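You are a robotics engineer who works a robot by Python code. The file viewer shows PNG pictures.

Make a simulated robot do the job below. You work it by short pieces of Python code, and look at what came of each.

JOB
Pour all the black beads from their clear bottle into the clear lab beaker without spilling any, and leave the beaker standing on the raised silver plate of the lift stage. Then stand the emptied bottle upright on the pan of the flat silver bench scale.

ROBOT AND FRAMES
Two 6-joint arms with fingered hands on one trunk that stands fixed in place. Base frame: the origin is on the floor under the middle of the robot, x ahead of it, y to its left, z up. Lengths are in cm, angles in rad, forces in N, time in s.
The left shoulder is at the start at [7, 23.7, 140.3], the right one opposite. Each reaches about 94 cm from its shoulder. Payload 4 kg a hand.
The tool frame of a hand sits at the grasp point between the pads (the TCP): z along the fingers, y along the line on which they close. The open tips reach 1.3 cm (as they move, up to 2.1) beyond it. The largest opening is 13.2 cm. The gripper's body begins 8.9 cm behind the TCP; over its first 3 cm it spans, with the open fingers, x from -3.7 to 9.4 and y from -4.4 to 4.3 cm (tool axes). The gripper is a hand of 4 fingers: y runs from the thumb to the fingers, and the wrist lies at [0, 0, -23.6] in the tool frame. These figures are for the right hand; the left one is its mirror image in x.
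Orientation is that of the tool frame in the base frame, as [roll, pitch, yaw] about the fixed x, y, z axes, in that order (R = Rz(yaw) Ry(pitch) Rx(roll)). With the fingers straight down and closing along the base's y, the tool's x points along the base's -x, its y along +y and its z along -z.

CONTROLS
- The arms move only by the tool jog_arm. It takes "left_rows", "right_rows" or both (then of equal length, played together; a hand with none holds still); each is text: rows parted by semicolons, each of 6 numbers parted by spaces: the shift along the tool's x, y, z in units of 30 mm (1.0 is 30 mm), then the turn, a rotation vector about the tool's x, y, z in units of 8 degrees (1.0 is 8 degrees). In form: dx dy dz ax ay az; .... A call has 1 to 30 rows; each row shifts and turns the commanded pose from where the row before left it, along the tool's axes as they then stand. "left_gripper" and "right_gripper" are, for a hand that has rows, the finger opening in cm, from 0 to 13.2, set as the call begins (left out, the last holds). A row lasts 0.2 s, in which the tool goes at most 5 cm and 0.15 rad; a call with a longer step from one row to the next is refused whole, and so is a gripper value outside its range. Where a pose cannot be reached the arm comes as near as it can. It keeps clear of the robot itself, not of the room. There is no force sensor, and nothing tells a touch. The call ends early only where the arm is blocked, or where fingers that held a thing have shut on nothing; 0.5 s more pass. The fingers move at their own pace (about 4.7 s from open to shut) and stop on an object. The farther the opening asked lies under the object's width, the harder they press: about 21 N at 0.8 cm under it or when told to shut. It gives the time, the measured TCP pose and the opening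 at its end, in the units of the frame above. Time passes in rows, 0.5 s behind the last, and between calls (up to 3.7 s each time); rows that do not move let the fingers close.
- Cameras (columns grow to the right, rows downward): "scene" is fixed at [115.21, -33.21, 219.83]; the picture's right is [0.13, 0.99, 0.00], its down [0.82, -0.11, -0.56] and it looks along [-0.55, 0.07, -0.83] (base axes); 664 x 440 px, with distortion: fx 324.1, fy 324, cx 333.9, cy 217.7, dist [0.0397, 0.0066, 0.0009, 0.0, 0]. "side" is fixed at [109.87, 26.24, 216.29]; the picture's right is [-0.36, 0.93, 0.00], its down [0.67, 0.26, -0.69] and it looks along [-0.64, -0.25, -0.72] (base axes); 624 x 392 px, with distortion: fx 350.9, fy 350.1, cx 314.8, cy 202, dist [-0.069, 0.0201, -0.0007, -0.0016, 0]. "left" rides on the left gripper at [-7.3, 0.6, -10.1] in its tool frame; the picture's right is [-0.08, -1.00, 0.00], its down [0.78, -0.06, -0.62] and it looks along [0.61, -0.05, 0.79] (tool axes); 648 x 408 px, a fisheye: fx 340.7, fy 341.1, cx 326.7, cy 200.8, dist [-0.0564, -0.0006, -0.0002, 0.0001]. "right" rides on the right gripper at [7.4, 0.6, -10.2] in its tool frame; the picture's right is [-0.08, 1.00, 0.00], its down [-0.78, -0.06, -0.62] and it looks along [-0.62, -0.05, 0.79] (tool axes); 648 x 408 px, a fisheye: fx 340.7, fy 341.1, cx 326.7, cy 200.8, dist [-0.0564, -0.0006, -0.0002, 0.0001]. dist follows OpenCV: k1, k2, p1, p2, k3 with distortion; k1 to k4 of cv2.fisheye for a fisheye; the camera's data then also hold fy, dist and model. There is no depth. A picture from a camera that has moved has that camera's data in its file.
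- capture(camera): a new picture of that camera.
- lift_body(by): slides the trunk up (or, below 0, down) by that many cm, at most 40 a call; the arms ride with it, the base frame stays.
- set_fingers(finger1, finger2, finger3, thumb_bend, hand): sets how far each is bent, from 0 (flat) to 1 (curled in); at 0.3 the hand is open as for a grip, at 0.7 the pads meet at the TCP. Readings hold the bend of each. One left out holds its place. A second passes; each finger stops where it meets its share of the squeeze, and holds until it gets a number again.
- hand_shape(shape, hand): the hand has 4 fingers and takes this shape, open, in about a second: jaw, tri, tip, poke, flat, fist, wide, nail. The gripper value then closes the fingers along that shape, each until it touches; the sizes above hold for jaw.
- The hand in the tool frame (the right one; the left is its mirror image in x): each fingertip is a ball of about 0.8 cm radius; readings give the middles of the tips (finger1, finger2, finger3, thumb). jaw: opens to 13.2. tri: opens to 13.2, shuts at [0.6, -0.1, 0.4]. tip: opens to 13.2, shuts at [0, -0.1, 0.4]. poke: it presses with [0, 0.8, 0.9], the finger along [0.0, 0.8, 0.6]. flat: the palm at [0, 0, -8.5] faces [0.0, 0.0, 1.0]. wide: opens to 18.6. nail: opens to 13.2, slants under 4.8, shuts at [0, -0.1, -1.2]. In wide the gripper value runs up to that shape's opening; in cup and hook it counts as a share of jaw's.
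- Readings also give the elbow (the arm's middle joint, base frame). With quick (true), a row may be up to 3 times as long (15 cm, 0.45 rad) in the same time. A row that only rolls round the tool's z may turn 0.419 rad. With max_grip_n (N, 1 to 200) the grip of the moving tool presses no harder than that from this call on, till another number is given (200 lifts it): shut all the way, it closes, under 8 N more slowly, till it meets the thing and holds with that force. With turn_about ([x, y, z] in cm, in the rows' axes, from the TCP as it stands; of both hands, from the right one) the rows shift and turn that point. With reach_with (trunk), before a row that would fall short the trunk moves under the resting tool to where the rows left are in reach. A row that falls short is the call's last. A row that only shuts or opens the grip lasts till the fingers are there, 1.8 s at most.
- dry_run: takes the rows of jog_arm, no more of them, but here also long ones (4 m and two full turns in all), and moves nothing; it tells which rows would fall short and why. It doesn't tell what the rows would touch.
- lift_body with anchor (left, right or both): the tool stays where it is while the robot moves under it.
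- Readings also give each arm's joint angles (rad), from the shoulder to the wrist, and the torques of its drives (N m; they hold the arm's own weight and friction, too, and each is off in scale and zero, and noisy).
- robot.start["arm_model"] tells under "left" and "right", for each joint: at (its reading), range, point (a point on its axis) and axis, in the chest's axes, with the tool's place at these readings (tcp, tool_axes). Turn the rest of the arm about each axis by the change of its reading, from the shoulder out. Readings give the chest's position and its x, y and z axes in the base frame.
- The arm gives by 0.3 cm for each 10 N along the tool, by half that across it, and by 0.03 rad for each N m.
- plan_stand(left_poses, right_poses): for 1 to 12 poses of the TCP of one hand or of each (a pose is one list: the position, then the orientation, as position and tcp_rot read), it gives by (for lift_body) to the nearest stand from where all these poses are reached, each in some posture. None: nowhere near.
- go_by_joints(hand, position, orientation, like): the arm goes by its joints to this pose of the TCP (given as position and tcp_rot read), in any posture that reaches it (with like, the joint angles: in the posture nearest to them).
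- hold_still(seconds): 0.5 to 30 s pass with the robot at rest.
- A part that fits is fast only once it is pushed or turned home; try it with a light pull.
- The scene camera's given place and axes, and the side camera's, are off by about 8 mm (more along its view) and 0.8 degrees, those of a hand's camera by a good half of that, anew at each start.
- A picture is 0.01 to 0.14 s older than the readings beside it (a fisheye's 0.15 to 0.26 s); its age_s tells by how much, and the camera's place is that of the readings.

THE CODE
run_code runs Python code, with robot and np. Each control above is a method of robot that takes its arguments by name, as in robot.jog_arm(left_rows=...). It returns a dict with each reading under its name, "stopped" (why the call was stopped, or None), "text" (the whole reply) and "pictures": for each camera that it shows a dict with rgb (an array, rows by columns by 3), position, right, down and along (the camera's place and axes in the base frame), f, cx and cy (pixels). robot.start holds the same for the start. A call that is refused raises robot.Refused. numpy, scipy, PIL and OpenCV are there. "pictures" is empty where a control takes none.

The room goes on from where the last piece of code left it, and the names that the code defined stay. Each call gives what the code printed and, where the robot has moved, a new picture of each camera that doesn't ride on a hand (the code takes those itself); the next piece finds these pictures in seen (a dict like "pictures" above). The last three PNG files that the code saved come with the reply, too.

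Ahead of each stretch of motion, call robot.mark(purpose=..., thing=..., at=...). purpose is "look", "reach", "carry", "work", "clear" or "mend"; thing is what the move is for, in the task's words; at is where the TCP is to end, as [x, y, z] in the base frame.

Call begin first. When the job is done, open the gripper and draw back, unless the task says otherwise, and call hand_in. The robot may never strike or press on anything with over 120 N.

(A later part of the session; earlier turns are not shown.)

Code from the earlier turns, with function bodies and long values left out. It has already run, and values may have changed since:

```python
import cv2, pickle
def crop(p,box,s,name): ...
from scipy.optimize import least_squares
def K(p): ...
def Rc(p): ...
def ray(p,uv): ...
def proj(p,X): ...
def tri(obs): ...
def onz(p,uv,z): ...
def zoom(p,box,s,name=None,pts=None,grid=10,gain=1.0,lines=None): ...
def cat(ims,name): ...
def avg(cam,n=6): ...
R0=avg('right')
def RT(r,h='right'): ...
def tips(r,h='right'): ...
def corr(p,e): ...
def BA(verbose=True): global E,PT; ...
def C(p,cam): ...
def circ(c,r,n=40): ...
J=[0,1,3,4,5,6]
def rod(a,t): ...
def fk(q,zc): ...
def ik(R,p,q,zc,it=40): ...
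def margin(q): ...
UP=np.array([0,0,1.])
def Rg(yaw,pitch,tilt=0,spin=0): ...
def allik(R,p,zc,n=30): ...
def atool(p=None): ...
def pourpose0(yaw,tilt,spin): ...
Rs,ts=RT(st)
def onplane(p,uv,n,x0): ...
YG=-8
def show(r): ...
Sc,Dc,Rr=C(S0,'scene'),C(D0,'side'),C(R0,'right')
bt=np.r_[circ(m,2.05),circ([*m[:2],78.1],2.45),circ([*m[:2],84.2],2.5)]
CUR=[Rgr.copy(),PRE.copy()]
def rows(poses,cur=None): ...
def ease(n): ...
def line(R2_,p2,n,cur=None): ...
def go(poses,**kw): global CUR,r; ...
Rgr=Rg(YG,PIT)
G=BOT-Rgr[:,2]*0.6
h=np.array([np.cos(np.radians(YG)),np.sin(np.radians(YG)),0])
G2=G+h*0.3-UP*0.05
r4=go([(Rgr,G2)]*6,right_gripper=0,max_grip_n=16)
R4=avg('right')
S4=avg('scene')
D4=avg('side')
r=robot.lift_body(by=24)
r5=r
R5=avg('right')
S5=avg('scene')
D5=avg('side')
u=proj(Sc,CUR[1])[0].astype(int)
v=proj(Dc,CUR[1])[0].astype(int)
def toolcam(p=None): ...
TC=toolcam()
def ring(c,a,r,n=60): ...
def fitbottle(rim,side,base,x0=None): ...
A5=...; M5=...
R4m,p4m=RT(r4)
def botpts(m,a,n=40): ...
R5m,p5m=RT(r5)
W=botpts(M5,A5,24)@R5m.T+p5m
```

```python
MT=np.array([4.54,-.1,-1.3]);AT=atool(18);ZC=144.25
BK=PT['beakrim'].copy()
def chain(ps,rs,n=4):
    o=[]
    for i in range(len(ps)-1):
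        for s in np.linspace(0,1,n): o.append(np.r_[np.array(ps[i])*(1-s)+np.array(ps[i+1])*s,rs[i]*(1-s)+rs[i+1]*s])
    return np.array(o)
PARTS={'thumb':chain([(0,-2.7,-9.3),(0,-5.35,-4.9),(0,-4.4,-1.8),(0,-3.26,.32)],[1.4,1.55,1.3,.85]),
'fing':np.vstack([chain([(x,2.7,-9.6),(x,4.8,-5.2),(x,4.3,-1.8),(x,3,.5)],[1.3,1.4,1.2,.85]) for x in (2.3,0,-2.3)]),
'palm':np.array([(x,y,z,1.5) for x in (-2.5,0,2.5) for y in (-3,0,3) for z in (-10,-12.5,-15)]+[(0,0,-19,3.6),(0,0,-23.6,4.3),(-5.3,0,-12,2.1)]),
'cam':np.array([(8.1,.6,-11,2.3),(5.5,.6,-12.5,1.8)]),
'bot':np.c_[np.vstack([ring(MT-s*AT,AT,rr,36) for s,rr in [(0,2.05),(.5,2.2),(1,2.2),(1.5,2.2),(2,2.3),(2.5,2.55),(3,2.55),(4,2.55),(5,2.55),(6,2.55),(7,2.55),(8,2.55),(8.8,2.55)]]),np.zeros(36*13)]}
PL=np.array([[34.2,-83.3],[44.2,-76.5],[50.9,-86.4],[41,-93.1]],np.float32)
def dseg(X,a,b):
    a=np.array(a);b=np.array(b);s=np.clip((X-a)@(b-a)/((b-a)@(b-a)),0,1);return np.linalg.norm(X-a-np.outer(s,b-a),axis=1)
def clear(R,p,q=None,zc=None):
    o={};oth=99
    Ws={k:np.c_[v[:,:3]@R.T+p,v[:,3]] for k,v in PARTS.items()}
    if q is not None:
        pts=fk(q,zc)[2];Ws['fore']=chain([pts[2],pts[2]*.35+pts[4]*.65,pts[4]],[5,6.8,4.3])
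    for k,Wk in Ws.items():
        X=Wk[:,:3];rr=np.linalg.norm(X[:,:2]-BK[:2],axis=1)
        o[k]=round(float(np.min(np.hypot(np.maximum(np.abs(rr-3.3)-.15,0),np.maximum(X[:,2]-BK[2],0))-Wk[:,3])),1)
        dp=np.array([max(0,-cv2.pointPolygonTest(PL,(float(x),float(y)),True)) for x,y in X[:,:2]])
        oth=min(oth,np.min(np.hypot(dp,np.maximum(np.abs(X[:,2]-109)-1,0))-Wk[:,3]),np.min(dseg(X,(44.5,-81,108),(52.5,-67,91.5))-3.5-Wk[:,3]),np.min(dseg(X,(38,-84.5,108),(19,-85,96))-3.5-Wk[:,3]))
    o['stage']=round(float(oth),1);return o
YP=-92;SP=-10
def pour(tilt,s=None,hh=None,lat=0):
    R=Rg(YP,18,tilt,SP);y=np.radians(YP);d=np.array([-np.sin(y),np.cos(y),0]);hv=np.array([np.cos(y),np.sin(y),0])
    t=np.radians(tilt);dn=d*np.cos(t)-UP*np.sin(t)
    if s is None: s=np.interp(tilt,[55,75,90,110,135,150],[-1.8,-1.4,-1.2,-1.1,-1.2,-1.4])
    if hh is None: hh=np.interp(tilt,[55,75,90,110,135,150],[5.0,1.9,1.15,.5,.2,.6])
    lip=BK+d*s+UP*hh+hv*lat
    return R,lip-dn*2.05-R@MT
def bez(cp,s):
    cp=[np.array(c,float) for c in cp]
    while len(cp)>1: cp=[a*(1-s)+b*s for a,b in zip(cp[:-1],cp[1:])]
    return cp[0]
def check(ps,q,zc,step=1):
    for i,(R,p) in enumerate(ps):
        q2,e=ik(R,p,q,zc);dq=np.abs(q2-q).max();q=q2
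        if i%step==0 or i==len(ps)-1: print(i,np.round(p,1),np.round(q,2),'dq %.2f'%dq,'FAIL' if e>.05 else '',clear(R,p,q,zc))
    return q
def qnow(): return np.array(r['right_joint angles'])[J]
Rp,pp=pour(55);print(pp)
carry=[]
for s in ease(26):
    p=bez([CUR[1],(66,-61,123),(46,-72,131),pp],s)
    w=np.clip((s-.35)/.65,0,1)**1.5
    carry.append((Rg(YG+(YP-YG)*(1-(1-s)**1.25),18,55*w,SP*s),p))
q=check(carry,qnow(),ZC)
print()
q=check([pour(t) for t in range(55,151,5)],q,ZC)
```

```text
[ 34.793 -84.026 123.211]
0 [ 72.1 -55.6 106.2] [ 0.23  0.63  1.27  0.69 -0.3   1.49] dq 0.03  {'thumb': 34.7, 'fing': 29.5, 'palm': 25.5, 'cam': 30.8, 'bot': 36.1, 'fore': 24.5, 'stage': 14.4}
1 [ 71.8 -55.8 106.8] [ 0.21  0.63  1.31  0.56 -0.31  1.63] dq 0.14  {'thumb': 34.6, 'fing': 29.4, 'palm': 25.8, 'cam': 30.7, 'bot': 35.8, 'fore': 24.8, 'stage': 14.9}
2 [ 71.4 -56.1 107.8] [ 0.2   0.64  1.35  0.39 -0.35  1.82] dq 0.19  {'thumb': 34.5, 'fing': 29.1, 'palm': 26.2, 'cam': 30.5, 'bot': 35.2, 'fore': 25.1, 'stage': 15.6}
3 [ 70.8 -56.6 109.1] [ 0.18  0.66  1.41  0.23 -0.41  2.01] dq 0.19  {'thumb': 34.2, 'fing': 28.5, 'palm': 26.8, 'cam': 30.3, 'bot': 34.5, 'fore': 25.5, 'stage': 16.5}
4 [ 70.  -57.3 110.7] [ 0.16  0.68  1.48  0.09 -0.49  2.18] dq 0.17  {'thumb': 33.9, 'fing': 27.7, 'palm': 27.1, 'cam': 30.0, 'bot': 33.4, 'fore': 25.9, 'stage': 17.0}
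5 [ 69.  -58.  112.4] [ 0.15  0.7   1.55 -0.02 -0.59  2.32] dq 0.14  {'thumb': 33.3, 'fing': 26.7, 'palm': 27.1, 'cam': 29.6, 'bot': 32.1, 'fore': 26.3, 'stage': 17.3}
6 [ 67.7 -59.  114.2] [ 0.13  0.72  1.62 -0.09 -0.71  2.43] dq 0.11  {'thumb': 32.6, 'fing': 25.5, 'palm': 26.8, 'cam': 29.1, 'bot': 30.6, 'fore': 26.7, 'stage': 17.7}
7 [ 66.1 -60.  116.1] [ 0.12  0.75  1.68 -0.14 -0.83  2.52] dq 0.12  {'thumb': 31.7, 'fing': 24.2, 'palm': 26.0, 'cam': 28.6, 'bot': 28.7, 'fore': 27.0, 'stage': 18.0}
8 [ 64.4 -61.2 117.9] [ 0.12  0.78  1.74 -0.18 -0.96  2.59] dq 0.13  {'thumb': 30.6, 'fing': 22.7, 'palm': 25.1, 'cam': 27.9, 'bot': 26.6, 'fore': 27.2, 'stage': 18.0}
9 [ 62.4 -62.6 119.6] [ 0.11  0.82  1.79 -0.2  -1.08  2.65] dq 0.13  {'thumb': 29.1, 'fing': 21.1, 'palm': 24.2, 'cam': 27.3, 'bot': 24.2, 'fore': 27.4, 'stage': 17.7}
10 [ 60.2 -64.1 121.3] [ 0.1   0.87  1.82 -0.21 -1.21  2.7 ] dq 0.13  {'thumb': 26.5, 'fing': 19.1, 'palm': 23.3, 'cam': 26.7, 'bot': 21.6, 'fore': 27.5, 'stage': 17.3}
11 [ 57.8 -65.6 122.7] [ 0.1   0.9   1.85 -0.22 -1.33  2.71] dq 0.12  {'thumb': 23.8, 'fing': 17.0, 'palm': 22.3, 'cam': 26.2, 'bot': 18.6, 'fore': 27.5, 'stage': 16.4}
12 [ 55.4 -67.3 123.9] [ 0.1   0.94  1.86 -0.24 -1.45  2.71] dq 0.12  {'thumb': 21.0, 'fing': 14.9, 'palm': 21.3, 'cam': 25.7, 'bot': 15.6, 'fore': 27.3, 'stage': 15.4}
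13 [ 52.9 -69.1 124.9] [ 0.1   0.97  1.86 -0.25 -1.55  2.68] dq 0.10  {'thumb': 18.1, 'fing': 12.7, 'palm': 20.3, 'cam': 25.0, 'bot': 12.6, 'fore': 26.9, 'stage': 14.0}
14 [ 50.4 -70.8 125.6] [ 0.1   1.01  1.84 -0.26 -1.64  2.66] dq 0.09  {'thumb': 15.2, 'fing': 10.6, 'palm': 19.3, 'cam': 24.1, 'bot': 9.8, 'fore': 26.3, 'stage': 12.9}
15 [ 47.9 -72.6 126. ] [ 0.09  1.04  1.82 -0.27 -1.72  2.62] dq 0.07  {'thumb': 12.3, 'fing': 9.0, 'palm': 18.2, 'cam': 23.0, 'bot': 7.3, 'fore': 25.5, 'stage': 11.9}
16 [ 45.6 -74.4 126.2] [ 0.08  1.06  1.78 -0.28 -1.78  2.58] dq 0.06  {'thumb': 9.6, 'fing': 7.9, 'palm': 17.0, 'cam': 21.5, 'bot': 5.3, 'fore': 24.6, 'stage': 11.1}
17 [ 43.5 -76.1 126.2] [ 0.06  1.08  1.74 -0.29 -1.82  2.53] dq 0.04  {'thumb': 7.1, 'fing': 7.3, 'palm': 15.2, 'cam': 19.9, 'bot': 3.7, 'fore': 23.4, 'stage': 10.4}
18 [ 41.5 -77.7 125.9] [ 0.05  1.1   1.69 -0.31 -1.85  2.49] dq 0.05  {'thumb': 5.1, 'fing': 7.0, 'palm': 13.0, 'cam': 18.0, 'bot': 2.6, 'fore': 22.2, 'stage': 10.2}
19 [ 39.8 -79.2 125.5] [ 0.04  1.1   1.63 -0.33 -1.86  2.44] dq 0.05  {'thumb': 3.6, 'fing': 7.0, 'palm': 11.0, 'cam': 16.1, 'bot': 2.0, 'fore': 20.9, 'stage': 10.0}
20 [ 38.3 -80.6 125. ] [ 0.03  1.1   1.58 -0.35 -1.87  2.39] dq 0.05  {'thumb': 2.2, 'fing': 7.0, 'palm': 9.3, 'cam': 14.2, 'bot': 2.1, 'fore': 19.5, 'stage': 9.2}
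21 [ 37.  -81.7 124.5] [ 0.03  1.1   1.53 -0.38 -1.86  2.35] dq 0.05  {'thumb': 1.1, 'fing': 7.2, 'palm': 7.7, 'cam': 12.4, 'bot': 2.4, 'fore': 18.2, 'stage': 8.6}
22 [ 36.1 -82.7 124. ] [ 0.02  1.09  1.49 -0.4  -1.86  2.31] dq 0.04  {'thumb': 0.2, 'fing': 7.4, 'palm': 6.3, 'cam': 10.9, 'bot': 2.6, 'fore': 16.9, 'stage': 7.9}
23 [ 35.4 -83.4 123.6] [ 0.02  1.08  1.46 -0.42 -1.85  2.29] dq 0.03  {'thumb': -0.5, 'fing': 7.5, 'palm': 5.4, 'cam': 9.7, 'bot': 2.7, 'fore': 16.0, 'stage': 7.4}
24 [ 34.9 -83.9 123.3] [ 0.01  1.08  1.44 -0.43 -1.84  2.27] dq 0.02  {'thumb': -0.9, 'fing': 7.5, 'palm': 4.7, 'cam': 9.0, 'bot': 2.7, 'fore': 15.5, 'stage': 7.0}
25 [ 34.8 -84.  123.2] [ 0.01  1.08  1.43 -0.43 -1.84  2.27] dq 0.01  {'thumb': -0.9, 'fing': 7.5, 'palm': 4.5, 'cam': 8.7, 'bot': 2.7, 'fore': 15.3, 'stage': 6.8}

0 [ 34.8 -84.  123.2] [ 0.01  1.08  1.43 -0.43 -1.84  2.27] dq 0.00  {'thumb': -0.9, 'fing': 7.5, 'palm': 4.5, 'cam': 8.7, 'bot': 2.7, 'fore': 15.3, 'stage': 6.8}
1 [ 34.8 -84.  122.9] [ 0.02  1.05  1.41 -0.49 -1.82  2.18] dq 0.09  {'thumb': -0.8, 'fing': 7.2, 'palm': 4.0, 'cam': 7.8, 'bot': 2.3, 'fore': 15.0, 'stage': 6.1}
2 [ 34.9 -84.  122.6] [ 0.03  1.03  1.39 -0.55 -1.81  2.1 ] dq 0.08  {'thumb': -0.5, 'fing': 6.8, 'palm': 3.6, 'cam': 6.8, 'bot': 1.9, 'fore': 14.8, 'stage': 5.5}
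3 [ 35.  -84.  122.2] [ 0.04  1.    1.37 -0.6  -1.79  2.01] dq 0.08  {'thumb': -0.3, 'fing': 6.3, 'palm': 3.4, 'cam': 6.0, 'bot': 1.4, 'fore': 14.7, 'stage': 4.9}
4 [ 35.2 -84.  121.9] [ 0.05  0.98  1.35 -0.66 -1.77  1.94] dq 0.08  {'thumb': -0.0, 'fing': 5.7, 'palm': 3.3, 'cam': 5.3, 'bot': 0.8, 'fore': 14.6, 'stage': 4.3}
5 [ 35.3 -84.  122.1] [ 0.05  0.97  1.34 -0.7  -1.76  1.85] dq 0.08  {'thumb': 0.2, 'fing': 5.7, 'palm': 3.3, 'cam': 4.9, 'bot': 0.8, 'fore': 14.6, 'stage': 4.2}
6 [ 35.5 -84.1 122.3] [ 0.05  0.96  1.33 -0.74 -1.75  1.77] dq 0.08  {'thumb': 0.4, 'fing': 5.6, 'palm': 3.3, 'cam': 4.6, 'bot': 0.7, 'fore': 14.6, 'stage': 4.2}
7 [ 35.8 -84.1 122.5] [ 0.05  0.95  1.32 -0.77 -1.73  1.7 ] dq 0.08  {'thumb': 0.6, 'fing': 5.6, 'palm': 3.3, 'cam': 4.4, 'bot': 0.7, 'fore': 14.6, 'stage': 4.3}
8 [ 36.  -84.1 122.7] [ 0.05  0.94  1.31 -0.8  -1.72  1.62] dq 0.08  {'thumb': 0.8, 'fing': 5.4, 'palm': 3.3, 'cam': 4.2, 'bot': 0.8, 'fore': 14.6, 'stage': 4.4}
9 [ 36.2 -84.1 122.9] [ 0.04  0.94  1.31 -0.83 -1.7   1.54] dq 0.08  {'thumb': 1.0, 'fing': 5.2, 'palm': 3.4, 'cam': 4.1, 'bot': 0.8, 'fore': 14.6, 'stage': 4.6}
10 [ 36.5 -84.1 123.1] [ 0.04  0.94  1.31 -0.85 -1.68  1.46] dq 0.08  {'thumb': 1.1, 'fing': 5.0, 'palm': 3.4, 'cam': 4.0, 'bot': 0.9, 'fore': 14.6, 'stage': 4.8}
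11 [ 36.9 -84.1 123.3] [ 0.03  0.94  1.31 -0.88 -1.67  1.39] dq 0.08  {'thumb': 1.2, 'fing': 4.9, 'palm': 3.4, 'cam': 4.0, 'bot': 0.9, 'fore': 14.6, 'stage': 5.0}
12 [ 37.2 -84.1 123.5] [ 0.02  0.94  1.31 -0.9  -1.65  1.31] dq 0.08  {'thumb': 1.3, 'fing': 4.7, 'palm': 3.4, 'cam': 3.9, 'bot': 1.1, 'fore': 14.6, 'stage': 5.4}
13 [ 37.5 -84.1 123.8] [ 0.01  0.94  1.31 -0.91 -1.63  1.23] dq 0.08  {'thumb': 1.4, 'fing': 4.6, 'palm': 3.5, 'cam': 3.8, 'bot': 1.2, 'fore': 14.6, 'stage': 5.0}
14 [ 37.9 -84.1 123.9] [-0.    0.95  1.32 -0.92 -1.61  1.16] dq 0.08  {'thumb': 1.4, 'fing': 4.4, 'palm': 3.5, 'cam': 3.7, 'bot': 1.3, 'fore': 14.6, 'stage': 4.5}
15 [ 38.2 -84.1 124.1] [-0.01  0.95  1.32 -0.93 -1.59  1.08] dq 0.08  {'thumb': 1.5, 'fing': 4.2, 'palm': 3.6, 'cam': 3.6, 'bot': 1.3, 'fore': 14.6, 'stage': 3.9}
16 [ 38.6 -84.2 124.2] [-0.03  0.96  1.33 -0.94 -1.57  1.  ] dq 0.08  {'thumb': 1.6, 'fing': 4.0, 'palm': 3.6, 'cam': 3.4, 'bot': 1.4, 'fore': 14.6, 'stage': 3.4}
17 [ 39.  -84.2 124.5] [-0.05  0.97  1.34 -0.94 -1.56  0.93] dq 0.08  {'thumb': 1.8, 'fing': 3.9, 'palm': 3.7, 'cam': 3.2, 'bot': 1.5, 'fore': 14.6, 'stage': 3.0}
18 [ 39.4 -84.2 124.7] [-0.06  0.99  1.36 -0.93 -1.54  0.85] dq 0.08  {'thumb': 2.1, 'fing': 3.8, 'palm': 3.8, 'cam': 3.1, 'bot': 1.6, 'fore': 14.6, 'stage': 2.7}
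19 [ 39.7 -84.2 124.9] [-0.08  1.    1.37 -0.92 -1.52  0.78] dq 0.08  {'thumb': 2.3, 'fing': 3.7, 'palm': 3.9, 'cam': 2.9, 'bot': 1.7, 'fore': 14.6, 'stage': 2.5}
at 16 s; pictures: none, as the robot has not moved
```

```python
for YP,SP in [(-92,-10),(-92,0),(-98,0),(-98,8),(-105,8),(-105,15),(-85,-25)]:
    print(YP,SP);q=np.array([0.04,0.94,1.31,-0.85,-1.68,1.46])
    for t,s,hh in [(135,-1.2,.2),(105,-1.3,.8),(90,-1.5,1.2),(75,-2.1,2),(60,-3.2,3.5),(45,-5,5)]:
        R,p=pour(t,s,hh);q,e=ik(R,p,q,ZC);print('  ',t,np.round(p,1),np.round(q,2),'FAIL' if e>.05 else '',clear(R,p))
```

```text
-92 -10
   135 [ 38.6 -84.2 124.2] [-0.03  0.96  1.33 -0.94 -1.57  1.  ]  {'thumb': 1.6, 'fing': 4.0, 'palm': 3.6, 'cam': 3.4, 'bot': 1.4, 'stage': 3.4}
   105 [ 36.4 -84.1 123.3] [ 0.03  0.95  1.32 -0.84 -1.69  1.46]  {'thumb': 1.3, 'fing': 5.2, 'palm': 3.4, 'cam': 3.9, 'bot': 1.1, 'stage': 5.0}
   90 [ 35.5 -84.  122.5] [ 0.04  0.96  1.33 -0.76 -1.74  1.7 ]  {'thumb': 0.9, 'fing': 5.7, 'palm': 3.3, 'cam': 4.2, 'bot': 0.9, 'stage': 4.3}
   75 [ 34.5 -84.  122. ] [ 0.01  1.    1.37 -0.62 -1.79  1.95]  {'thumb': 0.5, 'fing': 6.1, 'palm': 3.4, 'cam': 5.1, 'bot': 1.3, 'stage': 4.4}
   60 [ 33.3 -84.  122.2] [-0.06  1.1   1.45 -0.42 -1.85  2.25]  {'thumb': 0.5, 'fing': 7.4, 'palm': 3.8, 'cam': 6.9, 'bot': 2.5, 'stage': 5.4}
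   45 [ 31.8 -83.9 122.3] [-0.24  1.29  1.54 -0.08 -1.88  2.66]  {'thumb': 0.9, 'fing': 9.1, 'palm': 5.0, 'cam': 9.2, 'bot': 4.1, 'stage': 6.8}
-92 0
   135 [ 38.7 -84.2 124.2] [ 0.08  0.93  1.31 -0.85 -1.64  0.87]  {'thumb': 1.7, 'fing': 4.4, 'palm': 4.0, 'cam': 3.9, 'bot': 1.4, 'stage': 4.5}
   105 [ 36.4 -84.1 123.3] [ 0.05  1.    1.38 -0.64 -1.75  1.36]  {'thumb': 1.4, 'fing': 5.6, 'palm': 4.0, 'cam': 4.4, 'bot': 1.1, 'stage': 6.0}
   90 [ 35.5 -84.1 122.5] [ 0.    1.05  1.42 -0.5  -1.79  1.64]  {'thumb': 1.2, 'fing': 5.6, 'palm': 4.0, 'cam': 4.9, 'bot': 0.9, 'stage': 5.4}
   75 [ 34.5 -84.  122. ] [-0.09  1.15  1.49 -0.3  -1.82  1.97]  {'thumb': 1.1, 'fing': 6.0, 'palm': 4.2, 'cam': 6.0, 'bot': 1.3, 'stage': 5.4}
   60 [ 33.3 -84.  122.2] [-0.29  1.36  1.57  0.03 -1.82  2.42]  {'thumb': 1.1, 'fing': 7.3, 'palm': 5.0, 'cam': 7.9, 'bot': 2.5, 'stage': 6.2}
   45 [ 31.8 -83.9 122.4] [-0.45  1.49  1.67  0.26 -1.83  2.87] FAIL {'thumb': 1.8, 'fing': 9.0, 'palm': 6.5, 'cam': 10.2, 'bot': 4.1, 'stage': 7.3}
-98 0
   135 [ 38.7 -83.9 124.2] [ 0.2   0.87  1.22 -0.94 -1.67  0.82]  {'thumb': 1.7, 'fing': 4.4, 'palm': 4.0, 'cam': 3.9, 'bot': 1.4, 'stage': 4.4}
   105 [ 36.4 -83.5 123.3] [ 0.17  0.92  1.28 -0.75 -1.79  1.31]  {'thumb': 1.4, 'fing': 5.6, 'palm': 4.0, 'cam': 4.4, 'bot': 1.1, 'stage': 6.2}
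   90 [ 35.5 -83.4 122.5] [ 0.14  0.96  1.33 -0.62 -1.83  1.57]  {'thumb': 1.2, 'fing': 5.6, 'palm': 4.0, 'cam': 4.9, 'bot': 0.9, 'stage': 5.6}
   75 [ 34.5 -83.3 122. ] [ 0.06  1.04  1.41 -0.45 -1.87  1.87]  {'thumb': 1.1, 'fing': 6.0, 'palm': 4.2, 'cam': 6.0, 'bot': 1.3, 'stage': 5.5}
   60 [ 33.4 -83.1 122.2] [-0.07  1.18  1.5  -0.19 -1.9   2.23]  {'thumb': 1.1, 'fing': 7.3, 'palm': 5.0, 'cam': 7.9, 'bot': 2.5, 'stage': 6.3}
   45 [ 31.9 -82.9 122.4] [-0.44  1.54  1.61  0.33 -1.84  2.86] FAIL {'thumb': 1.8, 'fing': 9.0, 'palm': 6.5, 'cam': 10.2, 'bot': 4.1, 'stage': 7.4}
-98 8
   135 [ 38.7 -83.9 124.3] [ 0.31  0.85  1.16 -0.9  -1.72  0.74]  {'thumb': 1.8, 'fing': 4.8, 'palm': 4.3, 'cam': 4.2, 'bot': 1.4, 'stage': 5.3}
   105 [ 36.4 -83.6 123.3] [ 0.21  0.95  1.3  -0.61 -1.83  1.24]  {'thumb': 1.6, 'fing': 5.5, 'palm': 4.4, 'cam': 4.7, 'bot': 1.0, 'stage': 6.9}
   90 [ 35.5 -83.4 122.6] [ 0.13  1.03  1.38 -0.43 -1.87  1.54]  {'thumb': 1.4, 'fing': 5.4, 'palm': 4.5, 'cam': 5.5, 'bot': 0.9, 'stage': 6.3}
   75 [ 34.5 -83.3 122.1] [-0.    1.15  1.48 -0.19 -1.88  1.89]  {'thumb': 1.4, 'fing': 5.8, 'palm': 4.9, 'cam': 6.7, 'bot': 1.3, 'stage': 6.0}
   60 [ 33.4 -83.1 122.2] [-0.3   1.45  1.59  0.25 -1.82  2.45]  {'thumb': 1.6, 'fing': 7.1, 'palm': 6.0, 'cam': 8.7, 'bot': 2.5, 'stage': 6.7}
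   45 [ 31.9 -82.9 122.4] [-0.23  1.35  1.7   0.21 -1.93  2.67] FAIL {'thumb': 2.3, 'fing': 8.8, 'palm': 7.6, 'cam': 11.0, 'bot': 4.1, 'stage': 7.8}
-105 8
   135 [ 38.8 -83.5 124.3] [ 0.45  0.79  1.   -1.01 -1.76  0.73]  {'thumb': 1.8, 'fing': 4.8, 'palm': 4.3, 'cam': 4.2, 'bot': 1.4, 'stage': 5.4}
   105 [ 36.6 -82.9 123.3] [ 0.35  0.87  1.17 -0.74 -1.87  1.2 ]  {'thumb': 1.6, 'fing': 5.5, 'palm': 4.4, 'cam': 4.7, 'bot': 1.0, 'stage': 7.1}
   90 [ 35.7 -82.7 122.6] [ 0.28  0.93  1.26 -0.58 -1.91  1.48]  {'thumb': 1.4, 'fing': 5.4, 'palm': 4.5, 'cam': 5.5, 'bot': 0.9, 'stage': 6.4}
   75 [ 34.7 -82.4 122.1] [ 0.17  1.02  1.38 -0.37 -1.94  1.79]  {'thumb': 1.4, 'fing': 5.8, 'palm': 4.9, 'cam': 6.7, 'bot': 1.3, 'stage': 6.2}
   60 [ 33.6 -82.1 122.2] [-0.    1.18  1.5  -0.08 -1.96  2.19]  {'thumb': 1.6, 'fing': 7.1, 'palm': 6.0, 'cam': 8.7, 'bot': 2.5, 'stage': 6.9}
   45 [ 32.2 -81.7 122.4] [-0.37  1.53  1.63  0.43 -1.86  2.83] FAIL {'thumb': 2.3, 'fing': 8.8, 'palm': 7.6, 'cam': 11.0, 'bot': 4.1, 'stage': 7.9}
-105 15
   135 [ 38.8 -83.5 124.3] [ 0.56  0.77  0.91 -0.99 -1.79  0.69]  {'thumb': 2.0, 'fing': 4.8, 'palm': 4.5, 'cam': 4.5, 'bot': 1.4, 'stage': 6.1}
   105 [ 36.6 -82.9 123.3] [ 0.4   0.89  1.17 -0.64 -1.91  1.15]  {'thumb': 1.7, 'fing': 5.3, 'palm': 4.8, 'cam': 5.1, 'bot': 1.0, 'stage': 7.5}
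   90 [ 35.7 -82.7 122.6] [ 0.29  0.98  1.29 -0.42 -1.94  1.45]  {'thumb': 1.6, 'fing': 5.2, 'palm': 5.0, 'cam': 6.0, 'bot': 0.9, 'stage': 6.9}
   75 [ 34.7 -82.4 122.1] [ 0.13  1.11  1.43 -0.15 -1.95  1.81]  {'thumb': 1.7, 'fing': 5.7, 'palm': 5.6, 'cam': 7.3, 'bot': 1.3, 'stage': 6.7}
   60 [ 33.6 -82.1 122.2] [-0.17  1.39  1.57  0.28 -1.88  2.35]  {'thumb': 1.9, 'fing': 7.0, 'palm': 6.8, 'cam': 9.4, 'bot': 2.5, 'stage': 7.3}
   45 [ 32.2 -81.8 122.4] [-0.1   1.28  1.7   0.24 -2.01  2.58] FAIL {'thumb': 2.8, 'fing': 8.7, 'palm': 8.5, 'cam': 11.6, 'bot': 4.1, 'stage': 8.3}
-85 -25
   135 [ 38.6 -84.5 124.2] [-0.26  1.05  1.33 -1.09 -1.45  1.36]  {'thumb': 1.5, 'fing': 3.3, 'palm': 2.9, 'cam': 2.4, 'bot': 1.4, 'stage': 2.0}
   105 [ 36.3 -84.7 123.2] [-0.07  0.93  1.23 -1.1  -1.57  1.74]  {'thumb': 1.0, 'fing': 4.1, 'palm': 2.1, 'cam': 3.2, 'bot': 1.0, 'stage': 3.6}
   90 [ 35.5 -84.8 122.5] [ 0.    0.91  1.2  -1.04 -1.63  1.93]  {'thumb': 0.2, 'fing': 4.4, 'palm': 1.9, 'cam': 3.4, 'bot': 0.9, 'stage': 2.9}
   75 [ 34.5 -84.9 122. ] [ 0.04  0.92  1.22 -0.93 -1.69  2.12]  {'thumb': -0.5, 'fing': 5.1, 'palm': 1.9, 'cam': 3.8, 'bot': 1.3, 'stage': 2.9}
   60 [ 33.4 -85.  122.1] [ 0.02  0.97  1.28 -0.76 -1.76  2.32]  {'thumb': -0.8, 'fing': 6.3, 'palm': 1.9, 'cam': 5.3, 'bot': 2.5, 'stage': 4.1}
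   45 [ 31.9 -85.1 122.3] [-0.05  1.07  1.37 -0.51 -1.84  2.57]  {'thumb': -0.5, 'fing': 7.9, 'palm': 2.8, 'cam': 7.5, 'bot': 4.1, 'stage': 5.7}
at 16 s; pictures: none, as the robot has not moved
```

```python
YP=-99;SP=0
def pour(tilt,s=None,hh=None,lat=0):
    R=Rg(YP,18,tilt,SP);y=np.radians(YP);d=np.array([-np.sin(y),np.cos(y),0]);hv=np.array([np.cos(y),np.sin(y),0])
    t=np.radians(tilt);dn=d*np.cos(t)-UP*np.sin(t)
    if s is None: s=np.interp(tilt,[60,75,90,105,135,150],[-2.8,-1.9,-1.4,-1.2,-1.2,-1.4])
    if hh is None: hh=np.interp(tilt,[60,75,90,105,135,150],[4.9,2.4,1.3,.8,.2,.4])
    lip=BK+d*s+UP*hh+hv*lat
    return R,lip-dn*2.05-R@MT
Rp,pp=pour(60);print(pp)
def carryf(s):
    p=bez([CUR[1],(66,-61,121),(45,-71,128.5),pp],s)
    w=np.clip((s-.3)/.7,0,1);w=w**1.3
    return Rg(YG+(YP-YG)*s,18,60*w,0),p
carry=[carryf(s) for s in ease(28)]
q=check(carry,qnow(),ZC)
print(robot.dry_run(right_rows=rows(carry+[pour(100),pour(140)],None) if False else rows(carry))['text'])
```

```text
[ 33.826 -83.037 123.584]
0 [ 72.1 -55.6 106.2] [ 0.23  0.63  1.27  0.7  -0.3   1.47] dq 0.02  {'thumb': 34.7, 'fing': 29.5, 'palm': 25.4, 'cam': 30.7, 'bot': 36.1, 'fore': 24.5, 'stage': 14.4}
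1 [ 71.9 -55.8 106.6] [ 0.22  0.63  1.3   0.61 -0.31  1.58] dq 0.10  {'thumb': 34.6, 'fing': 29.4, 'palm': 25.6, 'cam': 30.6, 'bot': 35.9, 'fore': 24.6, 'stage': 14.7}
2 [ 71.5 -56.1 107.4] [ 0.2   0.64  1.33  0.48 -0.33  1.72] dq 0.15  {'thumb': 34.4, 'fing': 29.1, 'palm': 25.8, 'cam': 30.4, 'bot': 35.4, 'fore': 24.8, 'stage': 15.2}
3 [ 71.  -56.5 108.4] [ 0.19  0.66  1.38  0.34 -0.37  1.89] dq 0.17  {'thumb': 34.1, 'fing': 28.6, 'palm': 26.1, 'cam': 30.2, 'bot': 34.7, 'fore': 25.0, 'stage': 15.8}
4 [ 70.3 -57.  109.6] [ 0.17  0.68  1.44  0.21 -0.42  2.05] dq 0.16  {'thumb': 33.7, 'fing': 27.9, 'palm': 26.5, 'cam': 29.8, 'bot': 33.8, 'fore': 25.2, 'stage': 16.5}
5 [ 69.4 -57.6 111. ] [ 0.14  0.7   1.5   0.1  -0.49  2.2 ] dq 0.15  {'thumb': 33.2, 'fing': 27.0, 'palm': 26.5, 'cam': 29.3, 'bot': 32.7, 'fore': 25.5, 'stage': 16.7}
6 [ 68.3 -58.4 112.5] [ 0.12  0.73  1.56  0.01 -0.57  2.33] dq 0.13  {'thumb': 32.5, 'fing': 25.9, 'palm': 26.2, 'cam': 28.7, 'bot': 31.4, 'fore': 25.6, 'stage': 16.8}
7 [ 66.9 -59.3 114. ] [ 0.09  0.77  1.63 -0.05 -0.66  2.44] dq 0.11  {'thumb': 31.7, 'fing': 24.7, 'palm': 25.8, 'cam': 28.1, 'bot': 29.8, 'fore': 25.8, 'stage': 16.9}
8 [ 65.4 -60.3 115.5] [ 0.07  0.81  1.69 -0.09 -0.76  2.54] dq 0.10  {'thumb': 30.7, 'fing': 23.3, 'palm': 24.9, 'cam': 27.4, 'bot': 28.0, 'fore': 25.9, 'stage': 16.9}
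9 [ 63.6 -61.4 117.1] [ 0.04  0.86  1.75 -0.12 -0.87  2.63] dq 0.10  {'thumb': 29.5, 'fing': 21.8, 'palm': 23.8, 'cam': 26.6, 'bot': 26.0, 'fore': 26.0, 'stage': 16.9}
10 [ 61.6 -62.6 118.6] [ 0.01  0.92  1.8  -0.14 -0.98  2.69] dq 0.12  {'thumb': 28.3, 'fing': 20.2, 'palm': 22.9, 'cam': 26.1, 'bot': 23.6, 'fore': 26.2, 'stage': 16.5}
11 [ 59.5 -63.9 119.9] [-0.01  0.97  1.85 -0.15 -1.11  2.72] dq 0.12  {'thumb': 26.1, 'fing': 18.4, 'palm': 22.0, 'cam': 25.8, 'bot': 21.0, 'fore': 26.5, 'stage': 16.0}
12 [ 57.2 -65.3 121.2] [-0.03  1.02  1.88 -0.15 -1.23  2.73] dq 0.12  {'thumb': 23.5, 'fing': 16.2, 'palm': 21.0, 'cam': 25.5, 'bot': 18.2, 'fore': 26.7, 'stage': 15.2}
13 [ 54.9 -66.8 122.3] [-0.05  1.08  1.91 -0.14 -1.35  2.73] dq 0.12  {'thumb': 20.8, 'fing': 14.3, 'palm': 20.2, 'cam': 25.0, 'bot': 15.3, 'fore': 26.7, 'stage': 14.2}
14 [ 52.5 -68.4 123.2] [-0.07  1.13  1.92 -0.13 -1.45  2.73] dq 0.11  {'thumb': 18.1, 'fing': 12.3, 'palm': 19.4, 'cam': 24.5, 'bot': 12.5, 'fore': 26.7, 'stage': 12.8}
15 [ 50.1 -69.9 123.9] [-0.09  1.18  1.92 -0.1  -1.55  2.71] dq 0.10  {'thumb': 15.3, 'fing': 10.3, 'palm': 18.7, 'cam': 23.7, 'bot': 9.8, 'fore': 26.5, 'stage': 11.9}
16 [ 47.7 -71.5 124.5] [-0.11  1.23  1.91 -0.08 -1.64  2.7 ] dq 0.09  {'thumb': 12.6, 'fing': 8.8, 'palm': 18.0, 'cam': 22.7, 'bot': 7.5, 'fore': 26.1, 'stage': 11.0}
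17 [ 45.5 -73.1 124.8] [-0.13  1.27  1.89 -0.05 -1.71  2.67] dq 0.07  {'thumb': 10.0, 'fing': 7.8, 'palm': 17.3, 'cam': 21.5, 'bot': 5.5, 'fore': 25.6, 'stage': 10.2}
18 [ 43.4 -74.6 125. ] [-0.14  1.29  1.85 -0.03 -1.77  2.64] dq 0.06  {'thumb': 7.7, 'fing': 7.3, 'palm': 16.2, 'cam': 20.0, 'bot': 4.0, 'fore': 24.9, 'stage': 9.8}
19 [ 41.4 -76.1 125.1] [-0.15  1.3   1.81 -0.02 -1.82  2.59] dq 0.05  {'thumb': 5.6, 'fing': 7.2, 'palm': 14.6, 'cam': 18.5, 'bot': 3.1, 'fore': 24.0, 'stage': 9.9}
20 [ 39.7 -77.6 125. ] [-0.14  1.3   1.77 -0.03 -1.86  2.53] dq 0.06  {'thumb': 4.0, 'fing': 7.4, 'palm': 13.1, 'cam': 16.8, 'bot': 2.8, 'fore': 23.0, 'stage': 10.1}
21 [ 38.2 -78.9 124.8] [-0.13  1.28  1.72 -0.05 -1.89  2.46] dq 0.07  {'thumb': 2.9, 'fing': 7.7, 'palm': 11.5, 'cam': 15.1, 'bot': 3.0, 'fore': 21.7, 'stage': 9.6}
22 [ 36.8 -80.  124.6] [-0.11  1.25  1.66 -0.09 -1.9   2.39] dq 0.07  {'thumb': 2.2, 'fing': 8.0, 'palm': 10.0, 'cam': 13.5, 'bot': 3.3, 'fore': 20.5, 'stage': 9.3}
23 [ 35.8 -81.1 124.3] [-0.08  1.23  1.61 -0.12 -1.91  2.32] dq 0.07  {'thumb': 1.6, 'fing': 8.1, 'palm': 8.7, 'cam': 12.1, 'bot': 3.4, 'fore': 19.2, 'stage': 9.1}
24 [ 34.9 -81.9 124. ] [-0.06  1.21  1.57 -0.16 -1.92  2.26] dq 0.06  {'thumb': 1.1, 'fing': 8.2, 'palm': 7.4, 'cam': 10.9, 'bot': 3.5, 'fore': 18.1, 'stage': 8.5}
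25 [ 34.3 -82.5 123.8] [-0.04  1.19  1.53 -0.19 -1.92  2.22] dq 0.04  {'thumb': 1.0, 'fing': 8.3, 'palm': 6.5, 'cam': 10.0, 'bot': 3.5, 'fore': 17.2, 'stage': 8.0}
26 [ 34.  -82.9 123.6] [-0.03  1.17  1.51 -0.21 -1.92  2.2 ] dq 0.03  {'thumb': 0.9, 'fing': 8.3, 'palm': 5.9, 'cam': 9.4, 'bot': 3.4, 'fore': 16.6, 'stage': 7.7}
27 [ 33.8 -83.  123.6] [-0.02  1.17  1.5  -0.21 -1.92  2.19] dq 0.01  {'thumb': 0.9, 'fing': 8.3, 'palm': 5.7, 'cam': 9.2, 'bot': 3.4, 'fore': 16.4, 'stage': 7.6}
every row is in reach
right fingertips at the last pose, as now bent (base frame): [[34.1, -84.2, 127.2], [32.2, -83.1, 126.3], [30.5, -82.1, 125.1], [35.4, -83.5, 120.8]]
at 16 s; pictures: scene, side
```

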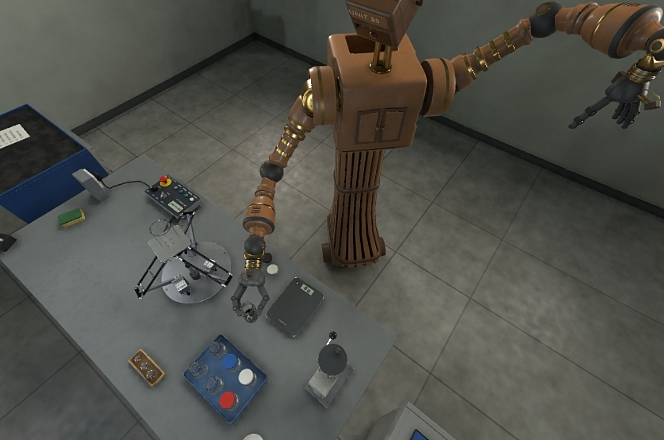

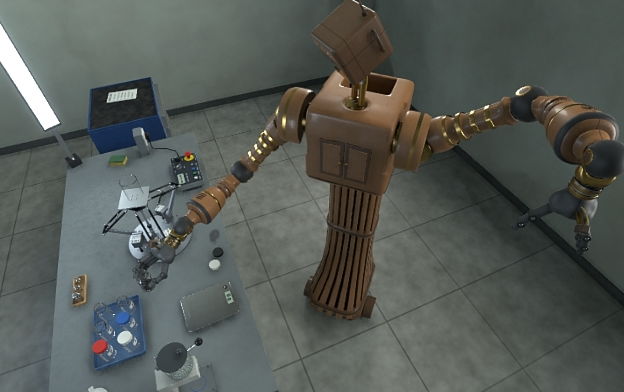

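```python
pp=pour(60,hh=5.3)[1]
def carryf(s):
    p=bez([G2+UP*24,(66,-61,121),(45.5,-71.5,129),pp],s)
    w=np.clip((s-.3)/.7,0,1);w=w**1.3
    return Rg(YG+(YP-YG)*s,18,60*w,0),p
carry=[carryf(s*.84) for s in ease(24)]
q=check(carry,qnow(),ZC,4)
robot.mark(purpose='carry',thing='clear bottle of black beads',at=pp.tolist())
r6=go(carry)
avg('right',3);R6=avg('right');S6=avg('scene');D6=avg('side')
def view(rr,Rh,Sx,Dx,pts=True):
    Rm,pm=RT(rr);bk=np.r_[circ(BK,3.4),circ([*BK[:2],110.05],3.2)];W=np.r_[ring(MT,AT,1.97,24)@Rm.T+pm,bk]
    zoom(Rh,(0,0,648,408),3,'a.png',grid=20,gain=1.2,pts=proj(C(Rh,'right'),bk) if pts else None)
    cat([zoom(Sx,(135,180,215,270),11,gain=1.4,pts=proj(Sc,W) if pts else None),zoom(Dx,(100,135,180,225),11,gain=1.2,pts=proj(Dc,W) if pts else None)],'c.png')
view(r6,R6,S6,D6)
```

```text
0 [ 72.1 -55.6 106.2] [ 0.23  0.63  1.27  0.7  -0.3   1.48] dq 0.02  {'thumb': 34.7, 'fing': 29.5, 'palm': 25.4, 'cam': 30.7, 'bot': 36.1, 'fore': 24.5, 'stage': 14.4}
4 [ 70.1 -57.2 110. ] [ 0.16  0.68  1.46  0.18 -0.44  2.1 ] dq 0.17  {'thumb': 33.6, 'fing': 27.6, 'palm': 26.6, 'cam': 29.6, 'bot': 33.5, 'fore': 25.3, 'stage': 16.6}
8 [ 64.6 -60.9 116.4] [ 0.06  0.84  1.72 -0.11 -0.81  2.58] dq 0.11  {'thumb': 30.1, 'fing': 22.6, 'palm': 24.4, 'cam': 27.1, 'bot': 27.1, 'fore': 25.9, 'stage': 17.0}
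12 [ 56.3 -66.2 121.9] [-0.03  1.05  1.89 -0.14 -1.28  2.73] dq 0.12  {'thumb': 22.2, 'fing': 15.2, 'palm': 20.5, 'cam': 25.3, 'bot': 16.8, 'fore': 26.6, 'stage': 14.9}
16 [ 47.6 -72.  124.9] [-0.1   1.23  1.9  -0.07 -1.65  2.68] dq 0.07  {'thumb': 12.2, 'fing': 8.6, 'palm': 17.8, 'cam': 22.6, 'bot': 7.1, 'fore': 26.0, 'stage': 11.1}
20 [ 41.5 -76.4 125.5] [-0.14  1.3   1.81 -0.02 -1.82  2.57] dq 0.03  {'thumb': 5.7, 'fing': 7.4, 'palm': 14.5, 'cam': 18.6, 'bot': 3.1, 'fore': 23.9, 'stage': 10.1}
23 [ 40.  -77.6 125.4] [-0.13  1.3   1.77 -0.03 -1.85  2.52] dq 0.01  {'thumb': 4.3, 'fing': 7.5, 'palm': 13.2, 'cam': 17.2, 'bot': 2.9, 'fore': 23.1, 'stage': 10.5}
stopped None
time_s 20.8
right_position [40.21, -77.52, 125.61]
right_tcp_rot [1.893, -0.77, -0.349]
right_gripper_width 4.51
right_bend [0.58, 0.56, 0.57, 0.56]
right_fingertips [[2.32, 2.85, 0.47], [-0.02, 3.1, 0.52], [-2.28, 2.94, 0.5], [0.07, -3.26, 0.32]]
right_joint angles [-0.129, 1.306, 0.0, 1.77, -0.023, -1.857, 2.517]
right_joint torques [7.13, 17.95, -0.46, 1.62, -0.79, -0.28, -0.01]
right_elbow [8.91, -58.29, 134.6]
chest position [-0.04, 0.02, 144.29]
err [0.197 0.075 0.194] [0.052 0.106 0.006]
right 6.198724660011231
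right 1.874216229681625
scene 1.0837932640517076
side 1.1449463439356562
at 21 s; pictures: scene, side, a.png, c.png
```

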